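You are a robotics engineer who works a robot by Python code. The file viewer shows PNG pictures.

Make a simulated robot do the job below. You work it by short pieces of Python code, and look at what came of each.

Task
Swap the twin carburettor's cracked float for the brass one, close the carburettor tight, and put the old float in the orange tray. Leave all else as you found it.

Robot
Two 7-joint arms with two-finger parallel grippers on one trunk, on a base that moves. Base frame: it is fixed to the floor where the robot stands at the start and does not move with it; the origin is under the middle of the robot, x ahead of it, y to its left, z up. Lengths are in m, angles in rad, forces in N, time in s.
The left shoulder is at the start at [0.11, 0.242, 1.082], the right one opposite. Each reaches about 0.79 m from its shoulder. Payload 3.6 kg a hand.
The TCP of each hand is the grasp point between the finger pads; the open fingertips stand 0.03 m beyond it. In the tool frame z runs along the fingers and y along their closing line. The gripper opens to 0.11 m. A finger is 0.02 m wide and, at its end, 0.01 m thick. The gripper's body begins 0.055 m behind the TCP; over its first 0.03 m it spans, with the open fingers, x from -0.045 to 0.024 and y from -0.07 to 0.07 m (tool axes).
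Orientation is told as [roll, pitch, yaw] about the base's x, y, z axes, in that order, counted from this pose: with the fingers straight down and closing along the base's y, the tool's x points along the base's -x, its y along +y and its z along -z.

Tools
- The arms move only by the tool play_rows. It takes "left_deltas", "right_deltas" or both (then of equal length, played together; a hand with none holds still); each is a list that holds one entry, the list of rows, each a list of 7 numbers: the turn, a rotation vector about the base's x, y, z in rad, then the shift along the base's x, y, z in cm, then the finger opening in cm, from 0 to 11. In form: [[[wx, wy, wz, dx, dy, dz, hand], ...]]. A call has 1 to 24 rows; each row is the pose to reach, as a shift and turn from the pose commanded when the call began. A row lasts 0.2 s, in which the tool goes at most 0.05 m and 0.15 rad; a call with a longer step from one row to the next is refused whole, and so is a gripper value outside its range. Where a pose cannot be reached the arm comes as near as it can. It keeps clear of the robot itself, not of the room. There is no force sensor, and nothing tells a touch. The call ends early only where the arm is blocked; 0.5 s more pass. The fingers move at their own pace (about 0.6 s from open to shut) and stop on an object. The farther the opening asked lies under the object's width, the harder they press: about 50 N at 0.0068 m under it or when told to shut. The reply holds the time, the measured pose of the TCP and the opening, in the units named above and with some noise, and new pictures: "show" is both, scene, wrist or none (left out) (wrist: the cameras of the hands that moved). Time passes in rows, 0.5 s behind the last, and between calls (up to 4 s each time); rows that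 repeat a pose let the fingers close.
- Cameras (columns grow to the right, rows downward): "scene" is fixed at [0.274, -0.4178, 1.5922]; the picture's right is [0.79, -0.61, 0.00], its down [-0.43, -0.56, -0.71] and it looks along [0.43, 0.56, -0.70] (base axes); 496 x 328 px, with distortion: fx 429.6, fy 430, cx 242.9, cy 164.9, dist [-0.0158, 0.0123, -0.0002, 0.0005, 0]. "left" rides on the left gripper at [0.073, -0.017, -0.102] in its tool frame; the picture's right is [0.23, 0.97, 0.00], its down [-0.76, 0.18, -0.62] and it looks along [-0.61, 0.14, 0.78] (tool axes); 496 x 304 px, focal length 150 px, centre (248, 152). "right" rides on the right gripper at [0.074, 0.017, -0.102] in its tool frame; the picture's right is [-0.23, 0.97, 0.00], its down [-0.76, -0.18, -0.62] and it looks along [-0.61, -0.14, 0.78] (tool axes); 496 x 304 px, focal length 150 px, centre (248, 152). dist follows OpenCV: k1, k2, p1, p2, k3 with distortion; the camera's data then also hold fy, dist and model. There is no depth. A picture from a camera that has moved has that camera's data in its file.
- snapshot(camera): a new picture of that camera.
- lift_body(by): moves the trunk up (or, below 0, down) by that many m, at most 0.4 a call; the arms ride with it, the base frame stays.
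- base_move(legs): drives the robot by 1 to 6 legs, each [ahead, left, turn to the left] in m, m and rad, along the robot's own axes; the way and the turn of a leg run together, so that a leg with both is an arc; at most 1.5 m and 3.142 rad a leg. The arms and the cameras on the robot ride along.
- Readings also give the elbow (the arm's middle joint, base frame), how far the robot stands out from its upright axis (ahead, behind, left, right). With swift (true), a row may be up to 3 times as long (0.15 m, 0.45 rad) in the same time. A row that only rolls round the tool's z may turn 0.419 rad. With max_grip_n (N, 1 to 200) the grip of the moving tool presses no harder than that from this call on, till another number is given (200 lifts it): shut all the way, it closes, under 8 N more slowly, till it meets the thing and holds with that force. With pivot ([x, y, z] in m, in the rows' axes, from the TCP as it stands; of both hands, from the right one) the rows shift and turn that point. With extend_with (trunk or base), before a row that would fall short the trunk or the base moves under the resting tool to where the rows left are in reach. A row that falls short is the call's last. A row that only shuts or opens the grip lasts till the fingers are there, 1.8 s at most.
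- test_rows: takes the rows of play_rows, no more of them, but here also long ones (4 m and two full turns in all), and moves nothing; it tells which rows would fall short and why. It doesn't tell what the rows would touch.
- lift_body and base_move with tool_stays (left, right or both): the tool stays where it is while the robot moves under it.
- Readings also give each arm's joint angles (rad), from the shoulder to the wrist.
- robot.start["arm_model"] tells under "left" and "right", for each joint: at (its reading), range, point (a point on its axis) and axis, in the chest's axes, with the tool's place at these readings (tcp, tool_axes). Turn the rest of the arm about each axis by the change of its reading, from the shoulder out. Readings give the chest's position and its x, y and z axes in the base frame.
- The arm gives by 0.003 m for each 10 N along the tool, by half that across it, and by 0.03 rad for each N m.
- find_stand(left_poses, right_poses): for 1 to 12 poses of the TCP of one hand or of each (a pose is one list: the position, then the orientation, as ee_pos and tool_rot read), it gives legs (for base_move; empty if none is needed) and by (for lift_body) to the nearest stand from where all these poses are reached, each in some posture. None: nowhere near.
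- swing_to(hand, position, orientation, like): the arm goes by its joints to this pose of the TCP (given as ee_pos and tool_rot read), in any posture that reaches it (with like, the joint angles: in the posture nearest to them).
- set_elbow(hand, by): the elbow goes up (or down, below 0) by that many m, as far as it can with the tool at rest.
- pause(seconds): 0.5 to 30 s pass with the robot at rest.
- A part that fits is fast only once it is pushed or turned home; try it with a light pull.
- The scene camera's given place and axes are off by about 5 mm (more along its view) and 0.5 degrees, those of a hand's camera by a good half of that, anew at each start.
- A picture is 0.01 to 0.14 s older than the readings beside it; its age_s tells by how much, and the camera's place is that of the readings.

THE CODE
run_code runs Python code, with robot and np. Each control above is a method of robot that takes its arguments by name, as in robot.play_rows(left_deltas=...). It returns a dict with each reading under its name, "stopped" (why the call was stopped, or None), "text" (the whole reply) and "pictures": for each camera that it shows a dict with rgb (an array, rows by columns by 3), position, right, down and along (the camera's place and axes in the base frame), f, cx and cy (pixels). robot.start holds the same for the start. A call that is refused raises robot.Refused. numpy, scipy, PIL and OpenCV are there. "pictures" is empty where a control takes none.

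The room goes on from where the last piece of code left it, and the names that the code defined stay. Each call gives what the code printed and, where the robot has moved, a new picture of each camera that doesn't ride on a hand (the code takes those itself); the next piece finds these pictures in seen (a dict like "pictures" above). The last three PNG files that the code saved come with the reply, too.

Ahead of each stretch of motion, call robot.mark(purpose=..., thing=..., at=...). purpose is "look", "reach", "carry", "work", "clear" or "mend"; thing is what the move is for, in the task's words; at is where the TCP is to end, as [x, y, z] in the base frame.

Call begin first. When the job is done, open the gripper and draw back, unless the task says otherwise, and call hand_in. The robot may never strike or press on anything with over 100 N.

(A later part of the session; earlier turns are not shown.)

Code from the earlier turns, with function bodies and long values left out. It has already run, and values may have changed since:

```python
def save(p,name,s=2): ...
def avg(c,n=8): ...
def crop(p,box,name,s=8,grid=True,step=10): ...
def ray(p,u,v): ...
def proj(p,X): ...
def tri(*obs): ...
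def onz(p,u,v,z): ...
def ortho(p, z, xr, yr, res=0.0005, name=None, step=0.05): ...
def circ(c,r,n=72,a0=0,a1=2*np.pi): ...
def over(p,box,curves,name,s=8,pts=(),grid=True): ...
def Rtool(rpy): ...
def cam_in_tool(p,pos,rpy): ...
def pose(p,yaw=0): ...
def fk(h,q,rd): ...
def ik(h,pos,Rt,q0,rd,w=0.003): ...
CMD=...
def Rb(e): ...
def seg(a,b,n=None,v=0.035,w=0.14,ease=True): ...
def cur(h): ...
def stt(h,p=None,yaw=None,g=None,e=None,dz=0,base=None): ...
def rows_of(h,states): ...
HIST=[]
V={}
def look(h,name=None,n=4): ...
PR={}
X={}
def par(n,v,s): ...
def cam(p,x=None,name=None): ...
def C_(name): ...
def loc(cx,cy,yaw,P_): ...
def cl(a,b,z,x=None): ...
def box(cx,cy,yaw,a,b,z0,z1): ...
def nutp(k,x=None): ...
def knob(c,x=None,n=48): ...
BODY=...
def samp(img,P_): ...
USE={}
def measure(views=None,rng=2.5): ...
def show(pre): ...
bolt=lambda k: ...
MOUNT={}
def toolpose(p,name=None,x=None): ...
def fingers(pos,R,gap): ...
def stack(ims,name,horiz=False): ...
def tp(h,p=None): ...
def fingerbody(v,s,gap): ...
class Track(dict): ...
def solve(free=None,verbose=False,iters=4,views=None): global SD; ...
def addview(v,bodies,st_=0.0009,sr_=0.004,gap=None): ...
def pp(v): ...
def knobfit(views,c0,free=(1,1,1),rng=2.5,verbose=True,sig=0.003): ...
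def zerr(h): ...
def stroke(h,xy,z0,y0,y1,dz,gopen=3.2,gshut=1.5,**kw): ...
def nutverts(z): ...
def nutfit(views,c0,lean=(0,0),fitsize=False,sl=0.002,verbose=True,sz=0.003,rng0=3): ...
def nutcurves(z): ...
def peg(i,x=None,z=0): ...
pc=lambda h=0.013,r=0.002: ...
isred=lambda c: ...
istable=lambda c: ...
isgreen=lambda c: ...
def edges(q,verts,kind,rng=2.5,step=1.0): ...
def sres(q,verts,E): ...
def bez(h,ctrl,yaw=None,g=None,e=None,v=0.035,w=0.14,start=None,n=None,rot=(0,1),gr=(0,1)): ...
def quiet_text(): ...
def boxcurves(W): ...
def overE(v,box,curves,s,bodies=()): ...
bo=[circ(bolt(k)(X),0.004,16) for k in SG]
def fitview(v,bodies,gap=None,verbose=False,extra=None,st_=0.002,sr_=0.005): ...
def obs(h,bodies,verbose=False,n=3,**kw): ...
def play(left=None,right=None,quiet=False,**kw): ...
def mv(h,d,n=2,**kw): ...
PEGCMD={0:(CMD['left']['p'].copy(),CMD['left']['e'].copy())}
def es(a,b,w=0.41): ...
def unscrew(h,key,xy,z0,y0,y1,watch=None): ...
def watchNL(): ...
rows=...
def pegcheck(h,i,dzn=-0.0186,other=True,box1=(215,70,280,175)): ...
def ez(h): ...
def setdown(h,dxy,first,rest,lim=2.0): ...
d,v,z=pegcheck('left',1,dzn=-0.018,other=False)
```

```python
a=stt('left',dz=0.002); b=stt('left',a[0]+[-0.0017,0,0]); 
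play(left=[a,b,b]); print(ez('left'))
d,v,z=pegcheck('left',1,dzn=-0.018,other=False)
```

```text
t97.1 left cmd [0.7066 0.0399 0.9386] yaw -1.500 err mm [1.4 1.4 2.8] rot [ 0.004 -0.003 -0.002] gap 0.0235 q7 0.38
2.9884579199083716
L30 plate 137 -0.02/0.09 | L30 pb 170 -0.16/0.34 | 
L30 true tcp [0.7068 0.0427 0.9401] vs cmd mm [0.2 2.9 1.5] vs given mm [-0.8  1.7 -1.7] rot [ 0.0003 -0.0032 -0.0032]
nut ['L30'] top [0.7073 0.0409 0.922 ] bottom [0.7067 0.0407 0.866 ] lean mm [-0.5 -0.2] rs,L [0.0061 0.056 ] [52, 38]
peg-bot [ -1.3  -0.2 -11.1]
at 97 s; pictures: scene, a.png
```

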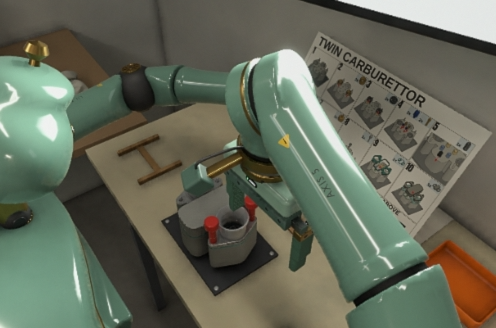

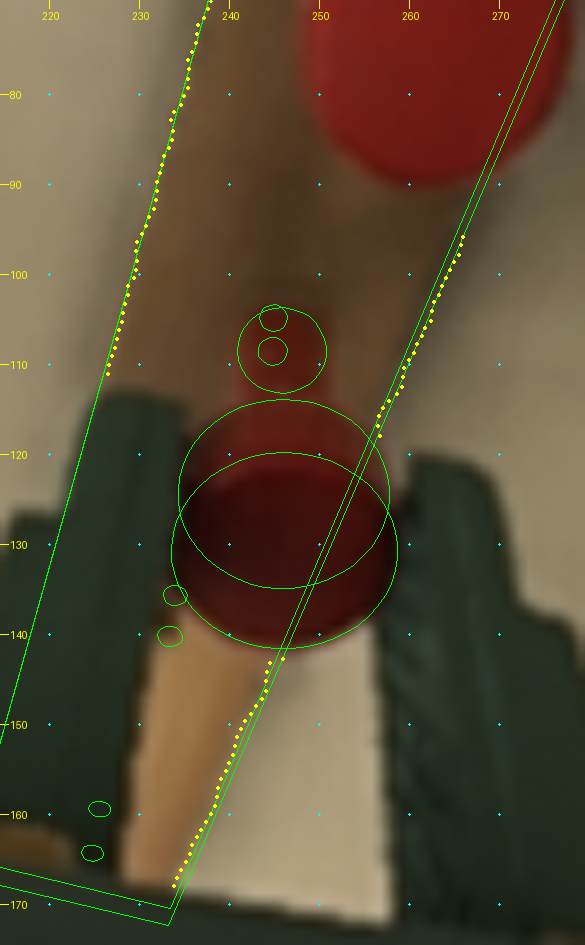

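```python
robot.mark(purpose='mend',thing='near left red nut onto its peg',at=[0.7054,0.0405,0.93])
mv('left',[0.0003,0,0.003],n=1); print(ez('left'))
d,v,z=pegcheck('left',1,dzn=-0.018,other=False)
```

```text
t97.7 left cmd [0.7069 0.0399 0.9416] yaw -1.500 err mm [-0.3  1.1  0.4] rot [ 0.004  0.003 -0.003] gap 0.0235 q7 0.384
0.17643425375329924
L31 plate 140 -0.00/0.10 | L31 pb 172 -0.04/0.29 | 
L31 true tcp [0.7051 0.0432 0.9398] vs cmd mm [-1.9  3.4 -1.9] vs given mm [ 1.7  2.8 -1.9] rot [ 0.0012  0.0007 -0.0041]
nut ['L31'] top [0.7055 0.0414 0.9214] bottom [0.7046 0.041  0.8654] lean mm [-0.8 -0.3] rs,L [0.0061 0.056 ] [54, 37]
peg-bot [  0.8  -0.6 -10.6]
at 98 s; pictures: scene, a.png
```

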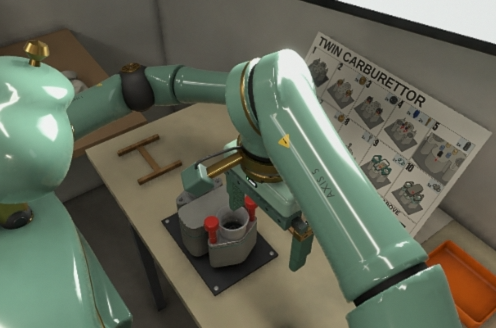

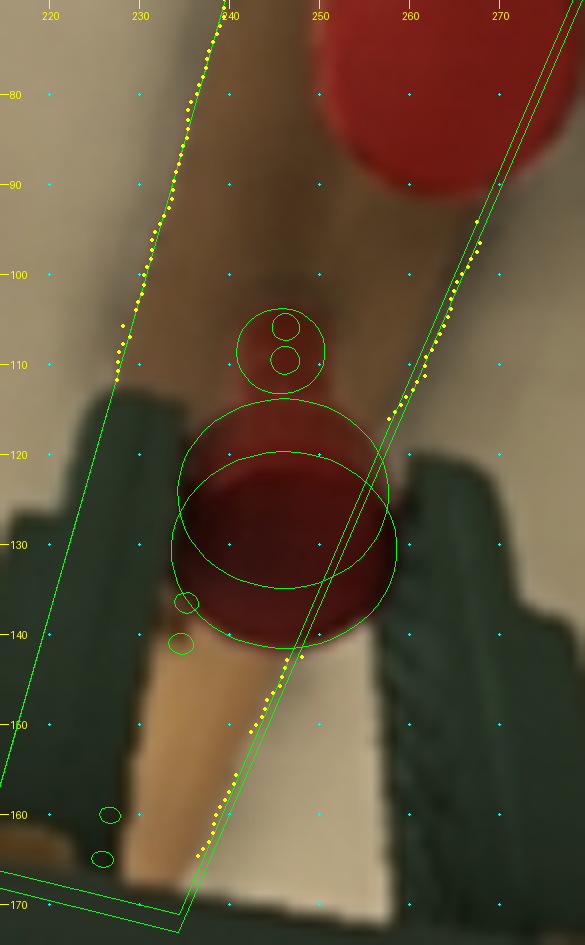

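```python
robot.mark(purpose='carry',thing='near left red nut to its peg',at=[0.7054,0.0405,0.93])
ok=setdown('left',(0.0003,-0.0003),0.005,0.007,lim=2.6)
d,v,z=pegcheck('left',1,dzn=-0.018,other=False)
```

```text
t98.6 left cmd [0.7072 0.0396 0.9366] yaw -1.500 err mm [-1.4  0.3  0.4] rot [ 0.002  0.003 -0.003] gap 0.0235 q7 0.379
ez 0.2 0.3
t99.4 left cmd [0.7072 0.0396 0.9296] yaw -1.500 err mm [-2.3  0.   0.7] rot [-0.001  0.004 -0.001] gap 0.0235 q7 0.374
ez 0.8
L32 plate 141 -0.01/0.09 | L32 pb 160 -0.02/0.40 | 
L32 true tcp [0.705  0.0425 0.9287] vs cmd mm [-2.2  2.9 -1. ] vs given mm [ 0.6  2.6 -1.9] rot [-0.0025  0.0022 -0.0038]
nut ['L32'] top [0.7052 0.0415 0.9122] bottom [0.7042 0.0403 0.8562] lean mm [-1.  -1.2] rs,L [0.0061 0.056 ] [53, 37]
peg-bot [ 1.2  0.2 -1.4]
at 99 s; pictures: scene, a.png
```

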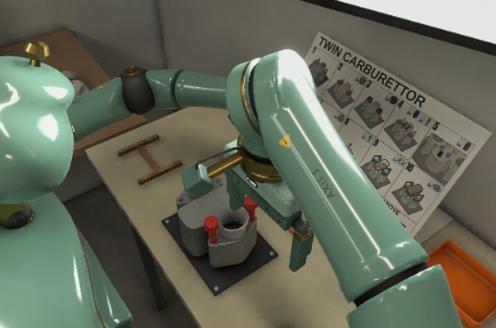

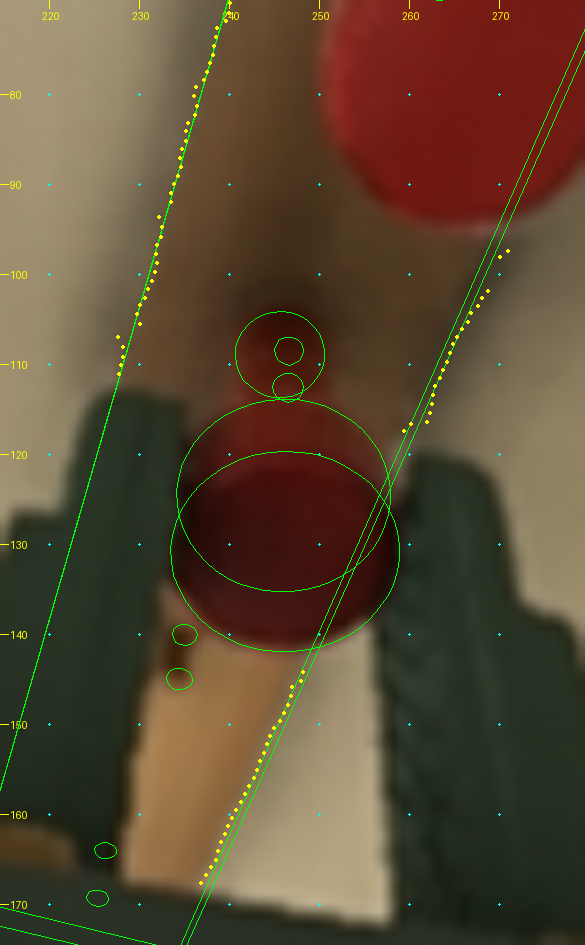

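```python
PEGCMD[1]=(CMD['left']['p'].copy(),CMD['left']['e'].copy())
for n,v_,s in [('tr_r',.029,.002),('tr_z',.984,.004),('cv_a',.072,.004),('cv_b',.03,.003),('cv_r',.022,.005),('cv_z',.962,.01),('cv_x',0.,.003)]: par(n,v_,s)
def rrect(a,b,r,z,n=10):
    out=[]
    for k,(sx,sy) in enumerate([(1,1),(-1,1),(-1,-1),(1,-1)]):
        t=np.linspace(k*np.pi/2,(k+1)*np.pi/2,n); out.append(np.stack([sx*(a-r)+r*np.cos(t),sy*(b-r)+r*np.sin(t),np.full(n,z)],1))
    return np.vstack(out)
def covertop(x): return loc(x['cx'],x['cy'],x['yaw'],rrect(x['cv_a'],x['cv_b'],x['cv_r'],x['cv_z'])+[x['cv_x'],0,0])
def rimb(s): return lambda x:np.vstack([circ(cl(0,s*x['nb'],x['tr_z']-dz,x),x['tr_r'],60) for dz in(0,0.0015)])
BODY['cv']=(covertop,'any'); BODY['TL']=(rimb(1),'any'); BODY['TR']=(rimb(-1),'any')
# rough height of the cover from two corner-ish points
for zc in (0.955,0.96,0.965,0.97):
    pts=[onz(C_('L3'),*uv,zc) for uv in[(228.5,65),(362,63),(290,27.3),(290,95.5)]]+[onz(C_('R1'),*uv,zc) for uv in[(340.2,75),(373,75),(368,39.3),(342,121.5)]]
    print(zc,[tuple(loc(0,0,-X['yaw'],q-[X['cx'],X['cy'],0])[:2].round(4)) for q in pts])
```

```text
0.955 [(np.float64(0.0689), np.float64(0.0145)), (np.float64(-0.0708), np.float64(-0.0223)), (np.float64(0.017), np.float64(-0.0309)), (np.float64(-0.0096), np.float64(0.0286)), (np.float64(-0.0228), np.float64(-0.0249)), (np.float64(-0.0122), np.float64(0.033)), (np.float64(-0.0686), np.float64(0.0081)), (np.float64(0.074), np.float64(-0.0028))]
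0.96 [(np.float64(0.0685), np.float64(0.0137)), (np.float64(-0.0674), np.float64(-0.0221)), (np.float64(0.018), np.float64(-0.0306)), (np.float64(-0.0079), np.float64(0.0274)), (np.float64(-0.0243), np.float64(-0.0275)), (np.float64(-0.0139), np.float64(0.0294)), (np.float64(-0.0693), np.float64(0.005)), (np.float64(0.0708), np.float64(-0.0057))]
0.965 [(np.float64(0.0681), np.float64(0.0129)), (np.float64(-0.064), np.float64(-0.022)), (np.float64(0.0191), np.float64(-0.0302)), (np.float64(-0.0061), np.float64(0.0262)), (np.float64(-0.0259), np.float64(-0.0301)), (np.float64(-0.0156), np.float64(0.0257)), (np.float64(-0.0701), np.float64(0.0018)), (np.float64(0.0678), np.float64(-0.0088))]
0.97 [(np.float64(0.0678), np.float64(0.012)), (np.float64(-0.0606), np.float64(-0.0219)), (np.float64(0.02), np.float64(-0.0298)), (np.float64(-0.0043), np.float64(0.025)), (np.float64(-0.0274), np.float64(-0.0328)), (np.float64(-0.0172), np.float64(0.0222)), (np.float64(-0.0707), np.float64(-0.0015)), (np.float64(0.0646), np.float64(-0.0118))]
at 99 s; pictures: none, as the robot has not moved
```

```python
X['cv_z']=0.960; X['cv_a']=0.07; X['cv_b']=0.029
for n in('cv_z','cv_a','cv_b'): PR[n]=(X[n],PR[n][1])
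for v,bs in dict(L0=['cv','TR','TL'],R1=['cv','TR','TL'],S1=['cv','TR'],L3=['cv','TL','TR'],L6=['cv','TL','TR'],L7=['cv','TL'],L11=['cv','TL'],L12=['cv','TL'],L19=['cv','TL'],R12=['cv','TL','TR'],L14=['TL']).items(): USE[v]=list(USE[v])+bs
vs=['L0','R1','S1','L3','L6','L7','L11','L12','L19','R12','L14']
for rg in(3,2,1.5): measure(vs,rng=rg); solve(lambda n:n[:3] in('tr_','cv_'),views=vs,iters=3)
show(lambda n:n[:3] in('tr_','cv_'))
cv=lambda:[np.vstack([covertop(X),covertop(X)[:1]]),rimb(1)(X)[:60],rimb(-1)(X)[:60]]
overE('L12',(200,0,400,140),cv(),7,['cv','TL']).save('a.png'); overE('R1',(290,25,440,135),cv(),9,['cv','TL','TR']).save('b.png');overE('L14',(0,40,200,200),cv(),6,['TL']).save('c.png')
```

```text
tr_r 0.0286±0.0000, tr_z 0.9830±0.0001, cv_a 0.0695±0.0001, cv_b 0.0295±0.0000, cv_r 0.0177±0.0003, cv_z 0.9619±0.0001, cv_x -0.0001±0.0001
at 99 s; pictures: a.png, b.png, c.png
```

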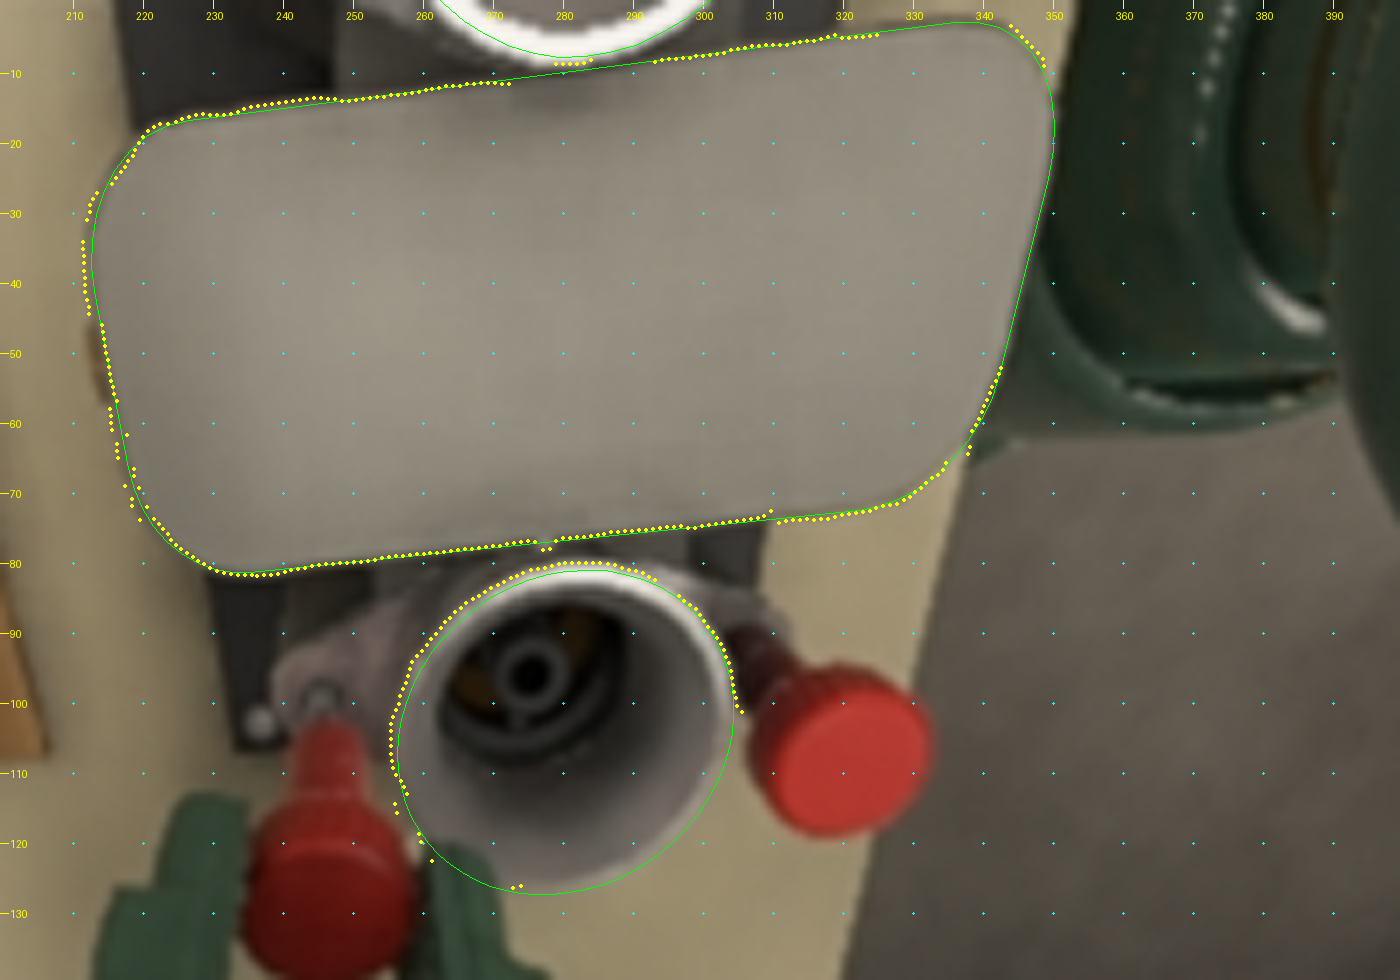

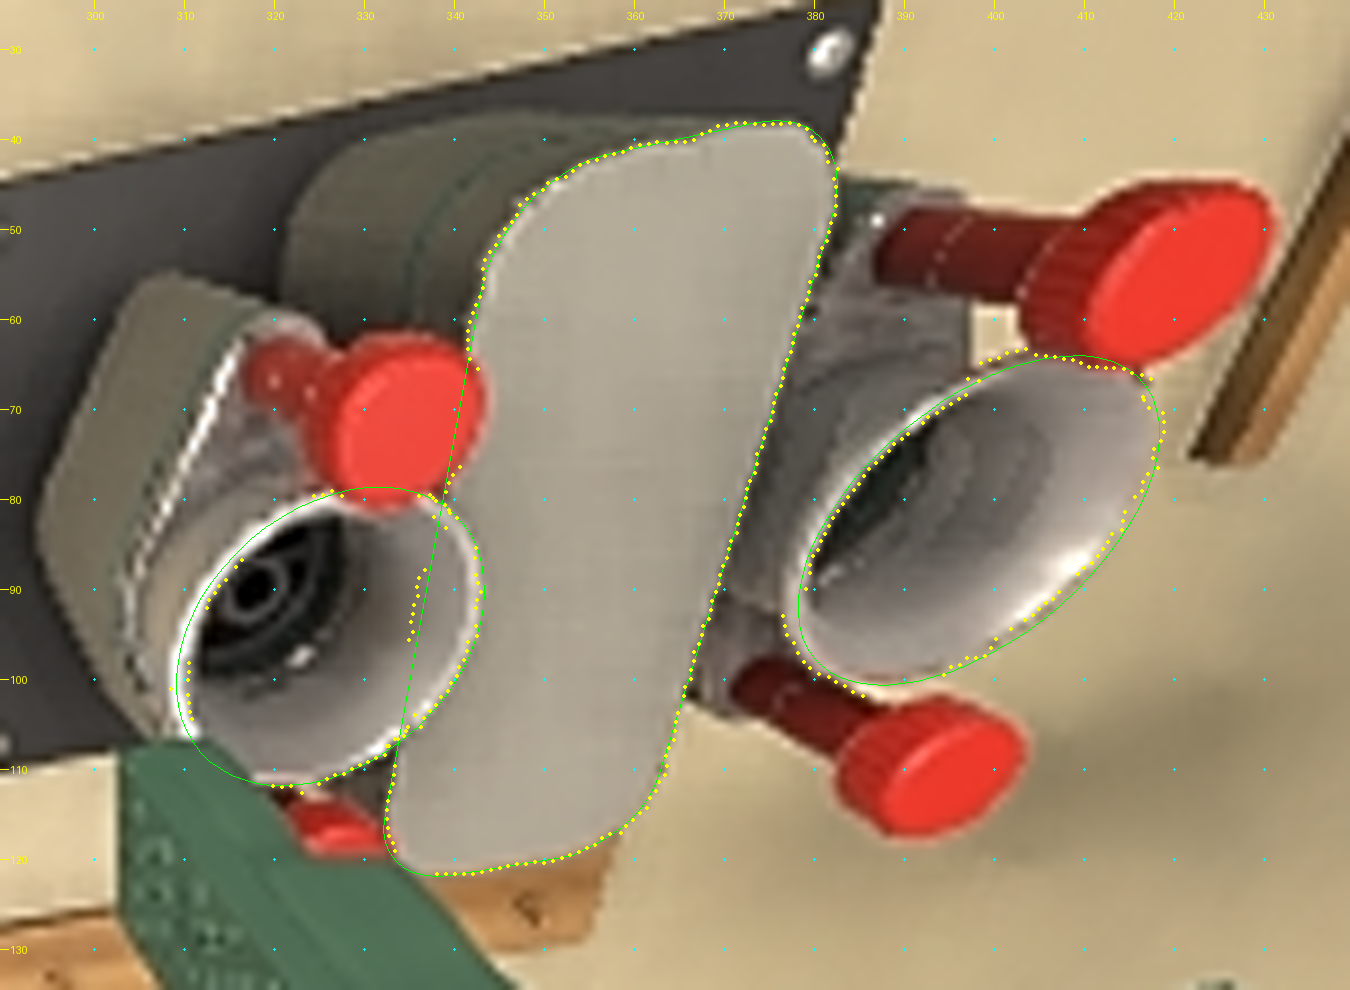

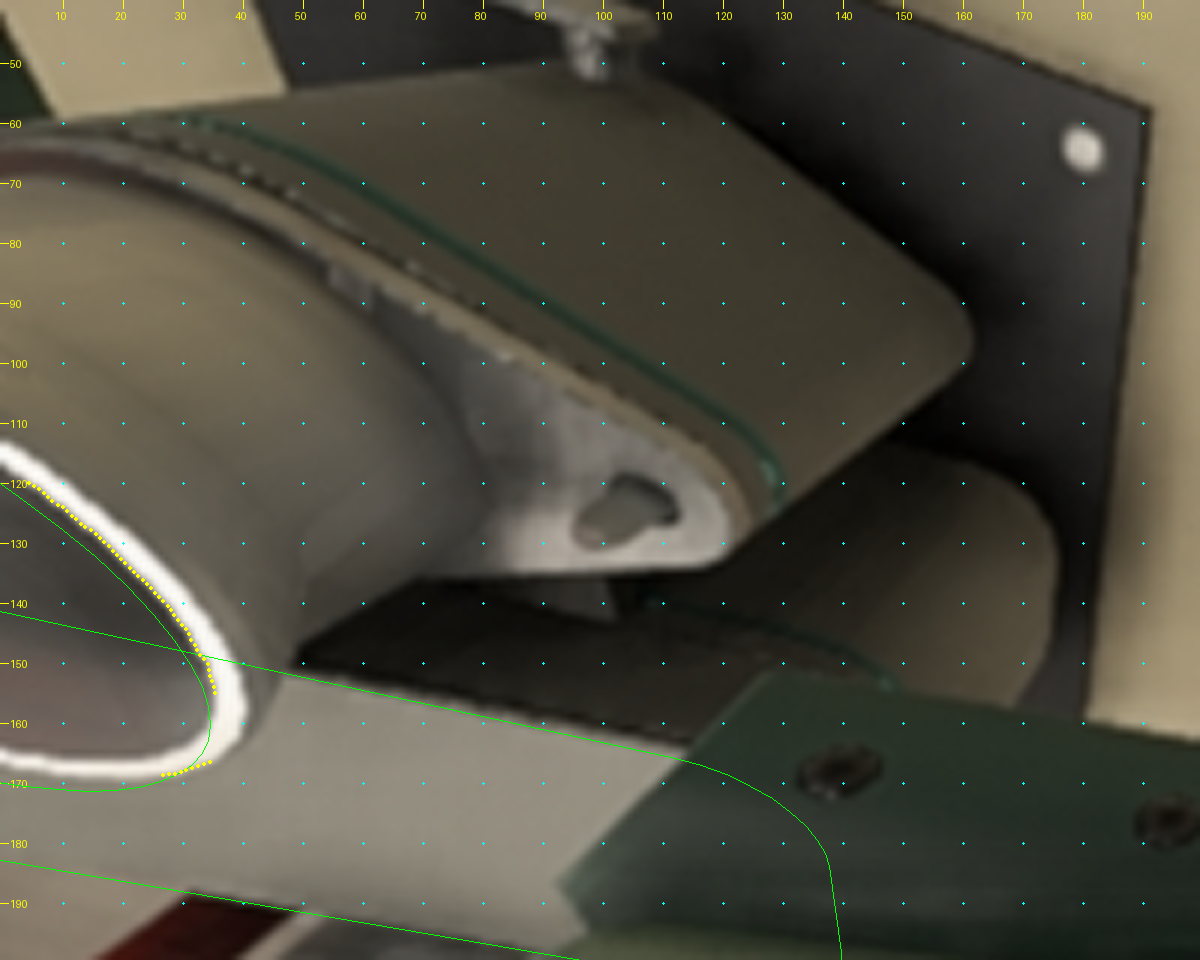

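```python
robot.mark(purpose='clear',thing='near left red nut',at=[0.707,0.04,0.96])
a=stt('left',dz=-0.0005); b=stt('left',g=3.6,base=a); play(left=[a,b],quiet=True)
TLc=cl(0,X['nb'],0.981); YT=-np.pi/2+X['yaw']
robot.mark(purpose='reach',thing='left trumpet',at=[TLc[0],TLc[1],1.0])
c0=CMD['left']['p']; T=TLc+[0.0012,-0.001,0.037]
rows=bez('left',[[c0[0],c0[1],1.02],[c0[0]-0.01,c0[1],1.07],[T[0],T[1],1.07],T],yaw=YT,g=7.4,gr=(0.3,0.9))
print(np.array([r[0] for r in rows]).round(3))
play(left=rows)
v,pos,R=obs('left',['plate','pb','cv','NR','FR'],True); print('trumpet - tcp',((TLc-pos)*1000).round(1))
overE(v,(170,30,330,180),cv()+fingers(pos,R,0.074),9,['plate','cv']).save('a.png'); save(V[v],'b.png',2)
```

```text
[[0.707 0.04  0.948]
 [0.706 0.04  0.969]
 [0.701 0.041 0.994]
 [0.688 0.044 1.021]
 [0.664 0.05  1.042]
 [0.634 0.058 1.052]
 [0.605 0.066 1.052]
 [0.582 0.073 1.046]
 [0.565 0.077 1.035]
 [0.558 0.079 1.018]]
t102.7 left cmd [0.5582 0.0791 1.018 ] yaw -1.619 err mm [-2.   0.2  2.5] rot [-0.001 -0.003  0.006] gap 0.0742 q7 0.702
L33 plate 181 -0.05/0.13 | L33 pb 121 -0.15/0.16 | L33 cv 102 0.07/0.26 | 
L33 true tcp [0.5569 0.0807 1.0198] vs cmd mm [-1.4  1.6  1.8] vs given mm [ 0.8  2.4 -1.2] rot [ 0.0013 -0.0031  0.0076]
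trumpet - tcp [  0.2  -0.6 -38.8]
at 103 s; pictures: scene, a.png, b.png
```

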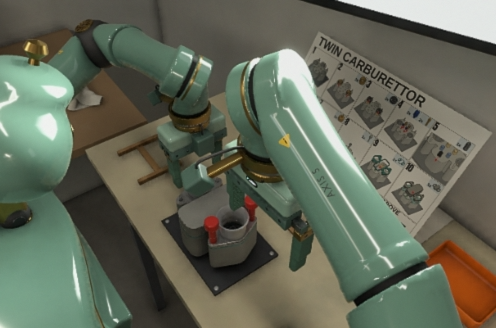

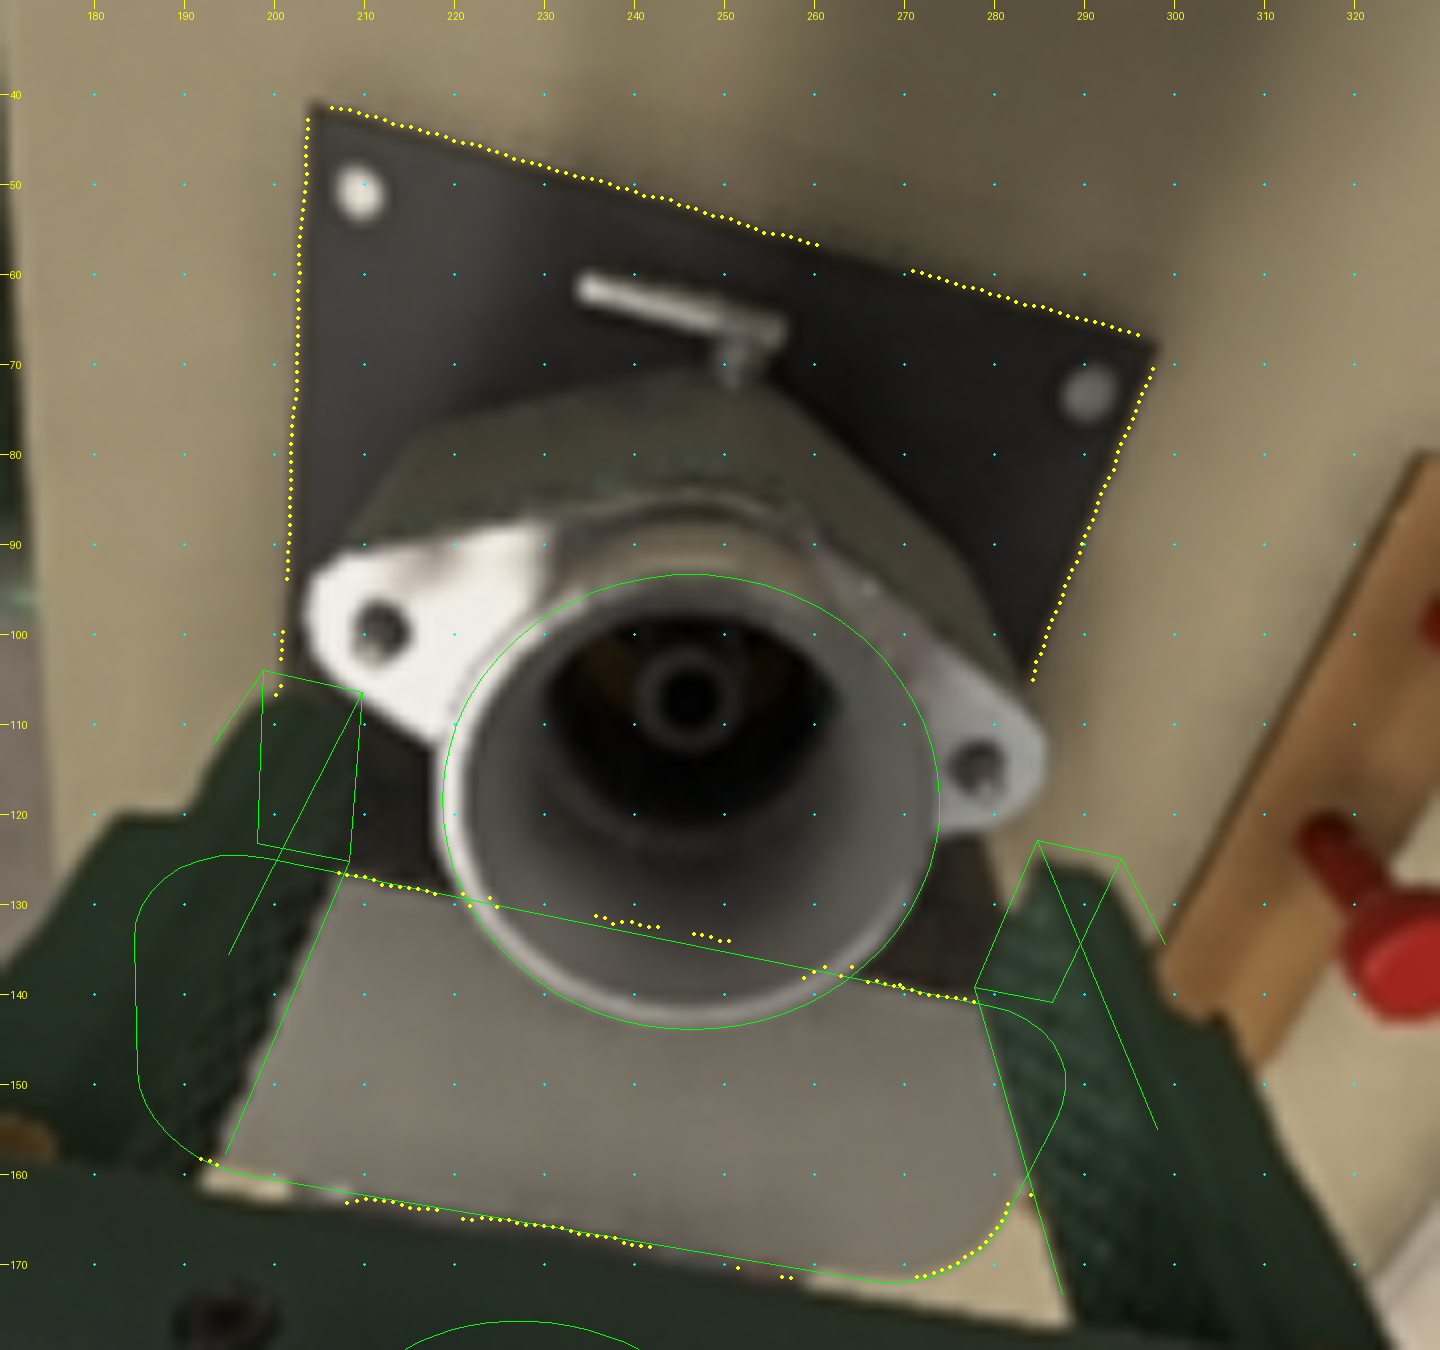

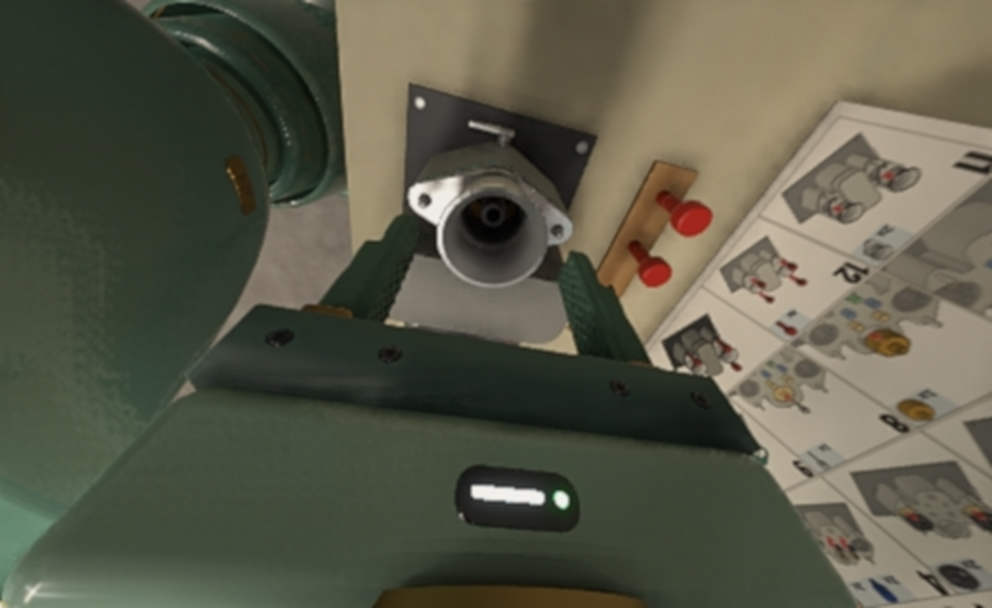

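```python
a=stt('left',CMD['left']['p']+[-0.0004,-0.0006,-0.0172],g=6.9); b=stt('left',g=4.5,base=a)
play(left=seg(cur('left'),a,n=3)+[b],max_grip_n=25)
v,pos,R=obs('left',['plate','pb','cv'],True); TLg=dict(v=v,cmd=cur('left'),pos=pos,R=R)
im1=overE(v,(180,70,320,160),[],10)
robot.mark(purpose='carry',thing='left trumpet to the bench',at=[0.68,0.185,0.91])
mv('left',[0,0,0.028],n=4)
v,pos,R=obs('left',['plate','pb','cv'],True); vr,_,_=obs('right',['plate','pb','hb','NR'])
stack([im1,overE(v,(180,70,320,160),[],10)],'a.png'); crop(V[vr],(340,30,470,140),'b.png',10);
```

```text
t104.8 left cmd [0.5578 0.0785 1.0008] yaw -1.619 err mm [-1.6  0.4  0.3] rot [0.    0.003 0.   ] gap 0.0577 q7 0.691
L34 plate 180 -0.05/0.12 | L34 pb 145 -0.16/0.16 | L34 cv 46 0.04/0.58 | 
L34 true tcp [0.557  0.0803 1.0017] vs cmd mm [-0.8  1.7  0.9] vs given mm [ 2.5  2.1 -1.2] rot [0.0025 0.0033 0.0011]
t105.9 left cmd [0.5578 0.0785 1.0288] yaw -1.619 err mm [-1.2  1.3 -0.7] rot [0.    0.001 0.   ] gap 0.0577 q7 0.682
L35 plate 156 -0.06/0.12 | L35 pb 137 -0.12/0.14 | L35 cv 82 -0.00/0.12 | 
L35 true tcp [0.557  0.0811 1.0293] vs cmd mm [-0.8  2.6  0.5] vs given mm [ 0.7  1.7 -1.1] rot [ 0.0012  0.0017 -0.0002]
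R36 true tcp [ 0.5067 -0.1693  1.1465] vs cmd mm [-0.6  0.7  0.3] vs given mm [ 1.2  2.3 -1. ] rot [-0.0007 -0.001   0.0021]
at 106 s; pictures: scene, a.png, b.png
```

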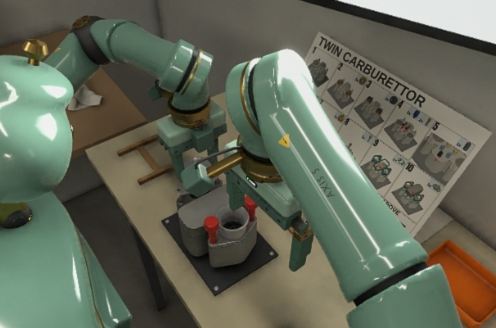

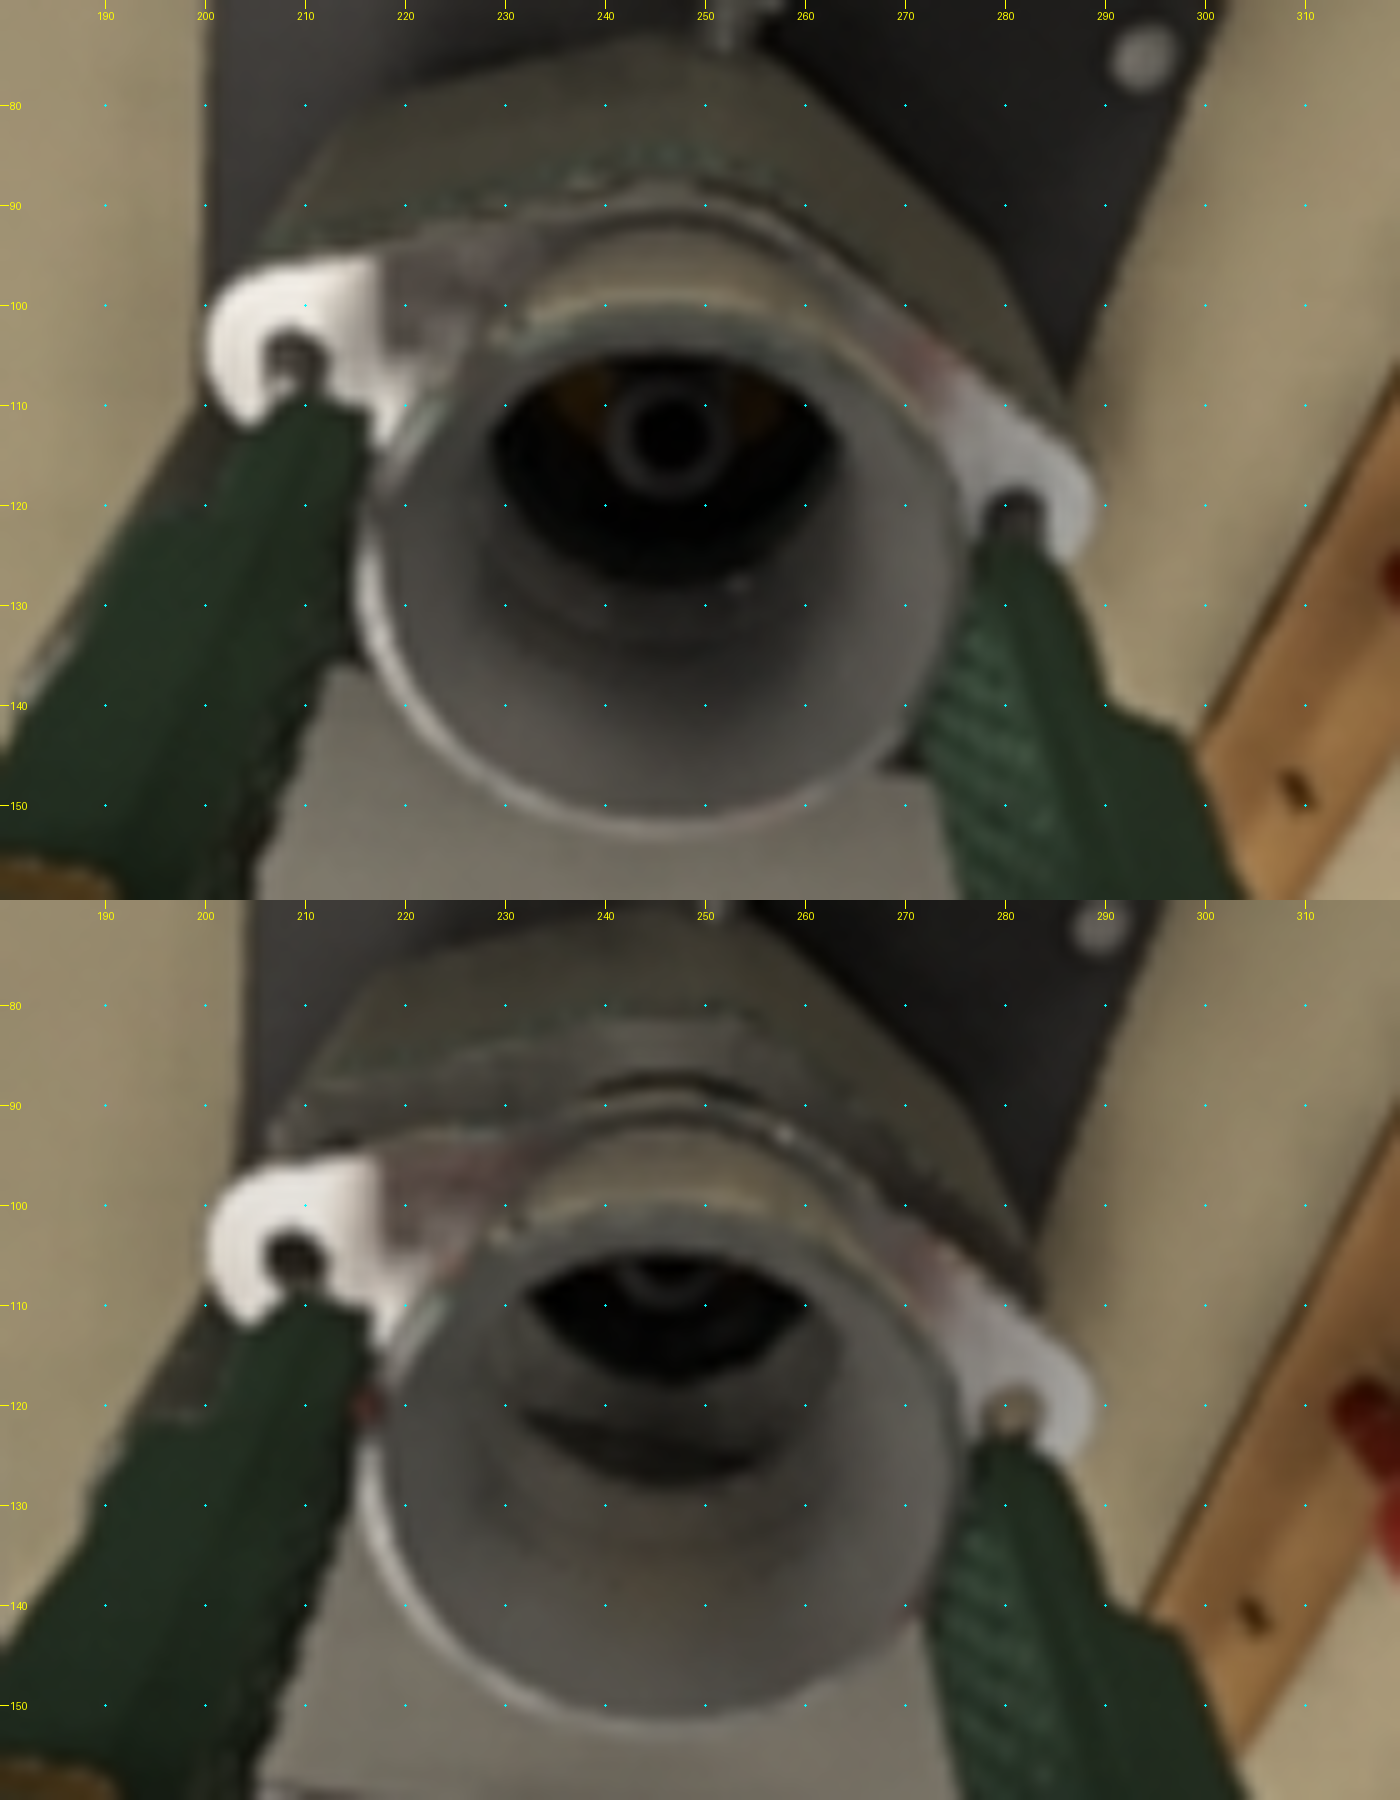

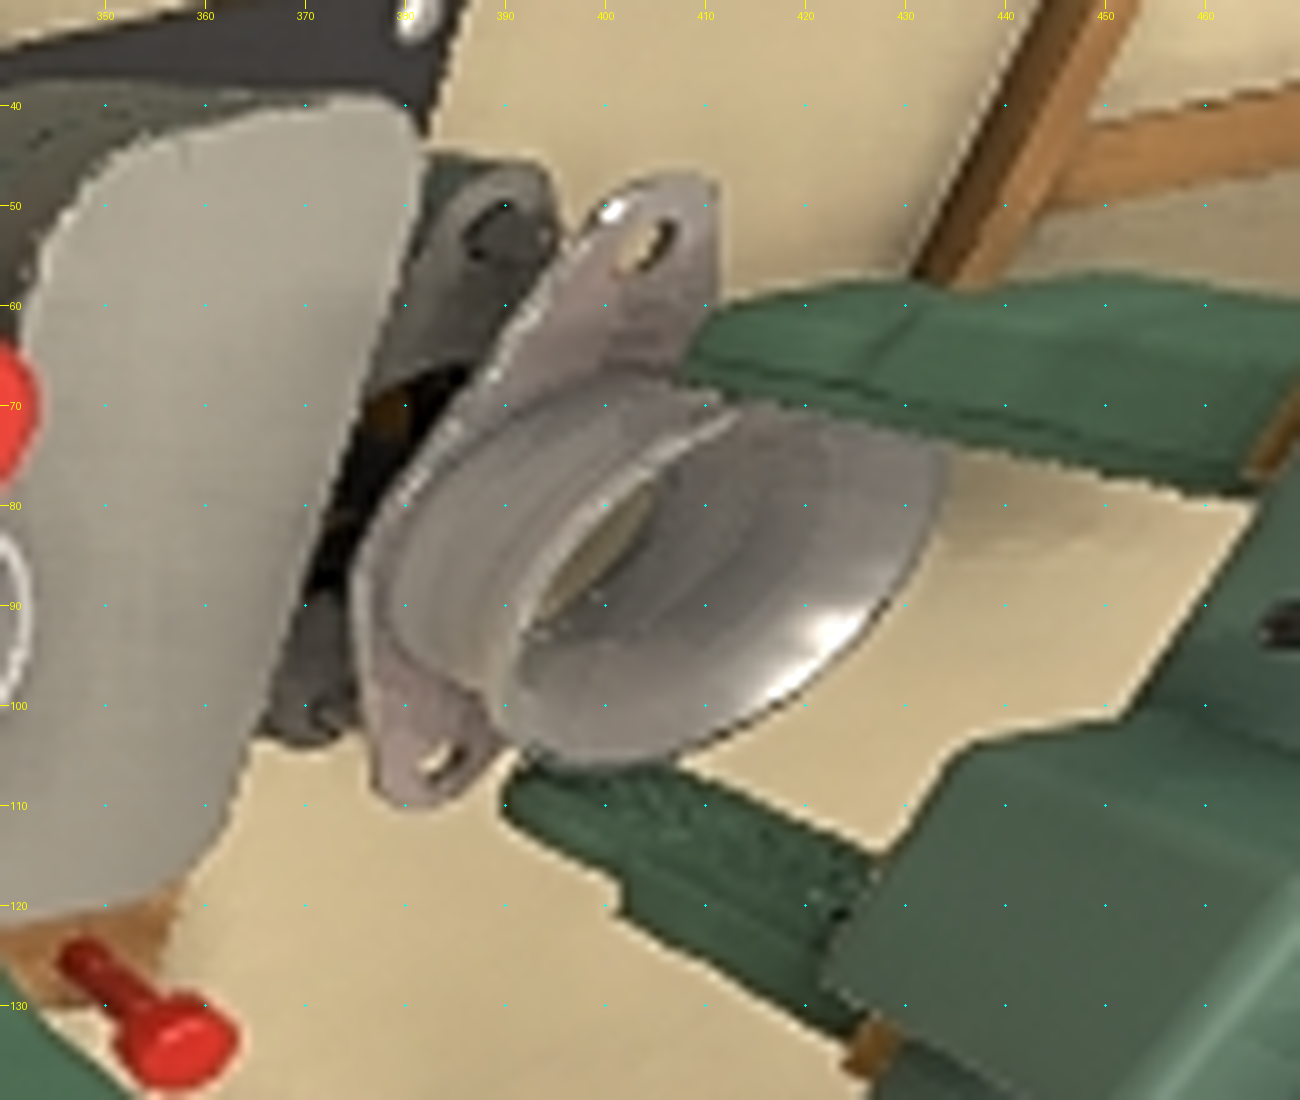

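```python
c0=CMD['left']['p']; T=np.array([0.68,0.19,0.9125])
rows=bez('left',[[0.60,0.17,1.04],[T[0],T[1],1.0],T])
play(left=rows); print(ez('left'))
v,pos,R=obs('left',['plate','pb'],True); vr,_,_=obs('right',['plate','pb','hb','NR'])
print('flange bottom above bench mm',(pos[2]-0.0592-X['zt'])*1000)
save(V[v],'a.png',2); crop(V[vr],(340,80,470,190),'b.png',8);
```

```text
t108.1 left cmd [0.68   0.19   0.9125] yaw -1.619 err mm [0.1 0.3 0.1] rot [0.    0.001 0.   ] gap 0.0577 q7 0.187
-0.1404611484646101
L37 plate 140 -0.00/0.12 | L37 pb 34 -0.05/0.10 | 
L37 true tcp [0.6801 0.1944 0.9117] vs cmd mm [ 0.1  4.4 -0.8] vs given mm [ 0.6  4.7 -0.4] rot [0.0012 0.0051 0.0019]
R38 true tcp [ 0.507  -0.1691  1.1466] vs cmd mm [-0.3  0.9  0.4] vs given mm [ 1.3  2.4 -0.9] rot [-0.0008 -0.0008  0.002 ]
flange bottom above bench mm 2.4230344967081097
at 108 s; pictures: scene, a.png, b.png
```

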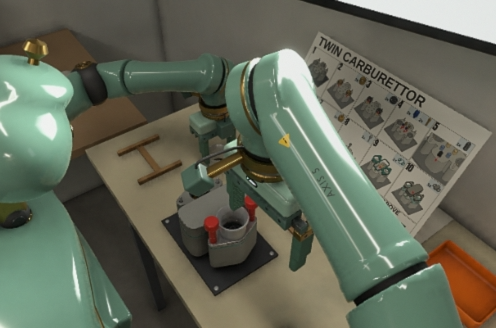

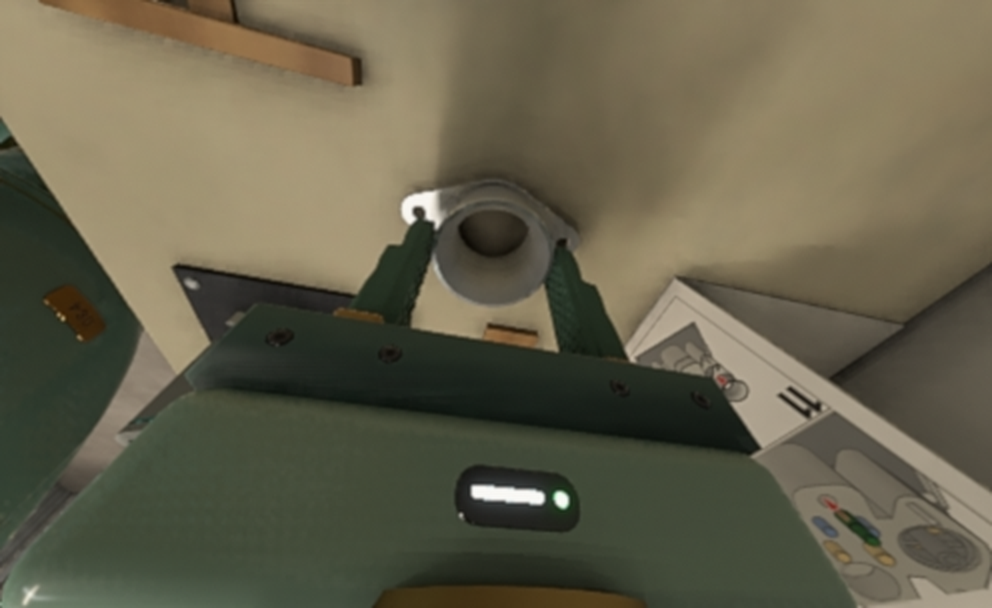

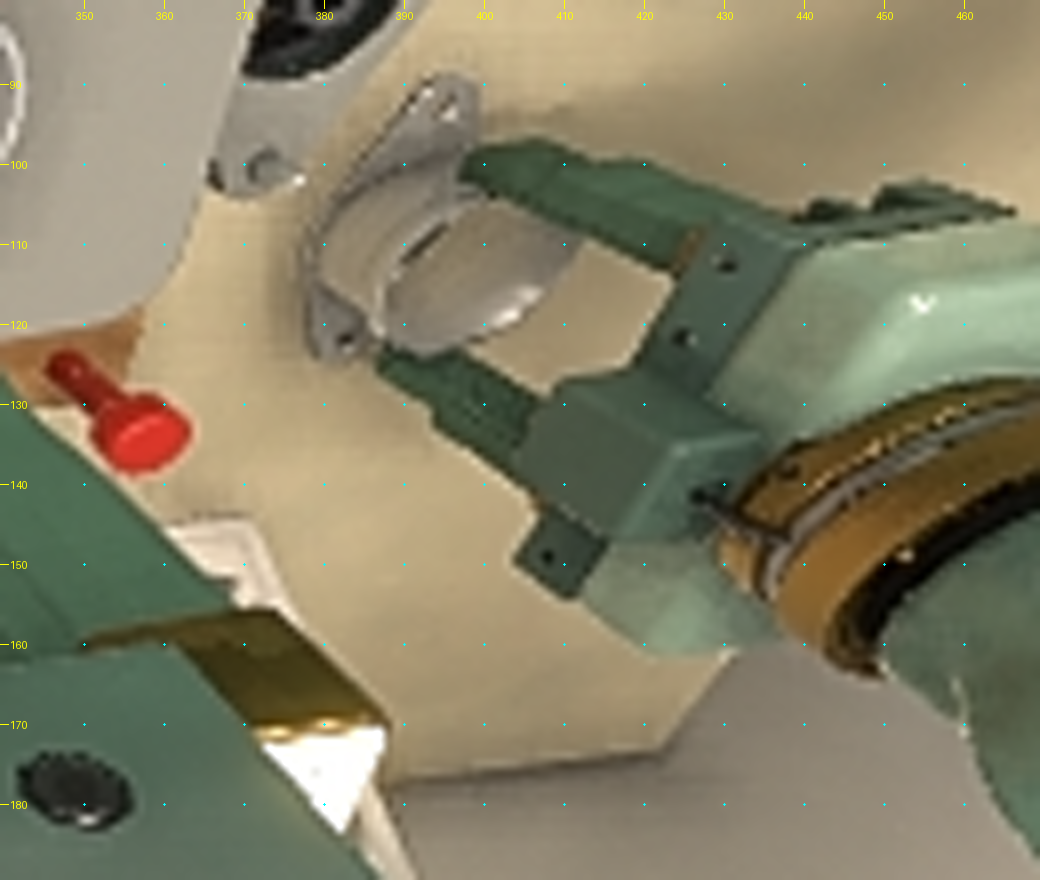

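```python
mv('left',[0,0,-0.0037]); print(ez('left'))
TLd=dict(cmd=cur('left'))
for T,yw in [([0.59,0.21,1.06],-0.05),([0.57,0.21,1.08],-0.05),([0.60,0.21,1.08],-0.05),([0.56,0.21,1.05],-0.05),([0.60,0.21,1.05],0.2)]:
    R=Rtool([0,0,yw]); m,Am=MOUNT['left']; A=R@Am; q=dict(position=np.array(T)+R@m,right=A[:,0],down=A[:,1],along=A[:,2],f=149.7,cx=248,cy=152)
    print(T,yw,[proj(q,x).round().tolist() for x in(nutp('NR'),nutp('FR'),peg(2),peg(3),peg(3,z=0.06),cl(0.04,0,0.93))])
```

```text
t108.6 left cmd [0.68   0.19   0.9088] yaw -1.619 err mm [-1.8  1.1  0.2] rot [0.    0.003 0.   ] gap 0.0577 q7 0.187
0.9934816696617332
[0.59, 0.21, 1.06] -0.05 [[-100.0, -60.0], [0.0, 78.0], [142.0, 118.0], [117.0, 113.0], [95.0, 127.0], [115.0, 75.0]]
[0.57, 0.21, 1.08] -0.05 [[-27.0, -9.0], [37.0, 92.0], [148.0, 122.0], [126.0, 118.0], [107.0, 131.0], [128.0, 86.0]]
[0.6, 0.21, 1.08] -0.05 [[-67.0, -69.0], [17.0, 63.0], [145.0, 110.0], [122.0, 105.0], [101.0, 117.0], [122.0, 64.0]]
[0.56, 0.21, 1.05] -0.05 [[-74.0, 2.0], [12.0, 111.0], [143.0, 132.0], [119.0, 128.0], [98.0, 143.0], [118.0, 98.0]]
[0.6, 0.21, 1.05] 0.2 [[-291.0, -372.0], [-94.0, -33.0], [119.0, 86.0], [87.0, 72.0], [53.0, 81.0], [97.0, 23.0]]
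at 109 s; pictures: scene
```

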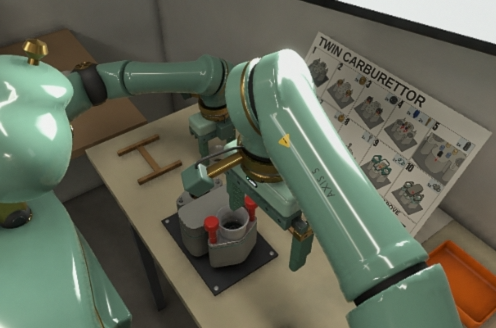

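```python
robot.mark(purpose='clear',thing='left trumpet',at=[0.62,0.21,1.08])
play(left=[stt('left',g=7.4)],quiet=True,max_grip_n=200)
robot.mark(purpose='reach',thing='near right red nut',at=[0.5096,-0.033,1.019])
Lr=bez('left',[[0.68,0.19,1.0],[0.62,0.21,1.08]],yaw=-0.3,g=7.8,n=9,rot=(0.2,1))
Rr=seg(cur('right'),stt('right',[0.509,-0.085,1.085],yaw=-2.6,g=3.6),n=9)
play(left=Lr,right=Rr,swift=True)
vl,_,_=obs('left',['plate','pb','cv','NR','FR'],True); v,pos,R=obs('right',['plate','pb','hb','cv','NR','FR'],True)
save(V[vl],'a.png',2); save(V[v],'b.png',3)
```

```text
t112.1 left cmd [0.62 0.21 1.08] yaw -0.300 err mm [-0.4  0.6  1.2] rot [ 0.001 -0.     0.006] gap 0.0775 q7 1.508
t112.1 right cmd [ 0.509 -0.085  1.085] yaw -2.600 err mm [-2.5 -0.7  1.5] rot [0.    0.    0.002] gap 0.0361 q7 0.323
L39 plate 123 -0.01/0.06 | L39 pb 121 0.00/0.07 | L39 cv 259 0.16/0.18 | L39 FR 80 -0.29/0.29 | 
L39 true tcp [0.6172 0.212  1.0817] vs cmd mm [-2.8  2.   1.7] vs given mm [-2.9  1.8  1.3] rot [ 0.0026 -0.004   0.0041]
R40 plate 114 -0.09/0.17 | R40 hb 177 -0.08/0.19 | R40 cv 161 -0.01/0.25 | R40 NR 57 -0.18/0.26 | R40 FR 55 0.23/0.30 | 
R40 true tcp [ 0.51   -0.0834  1.0851] vs cmd mm [1.  1.6 0.1] vs given mm [ 2.8  1.5 -2.5] rot [-0.0012  0.0035  0.0045]
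at 112 s; pictures: scene, a.png, b.png
```

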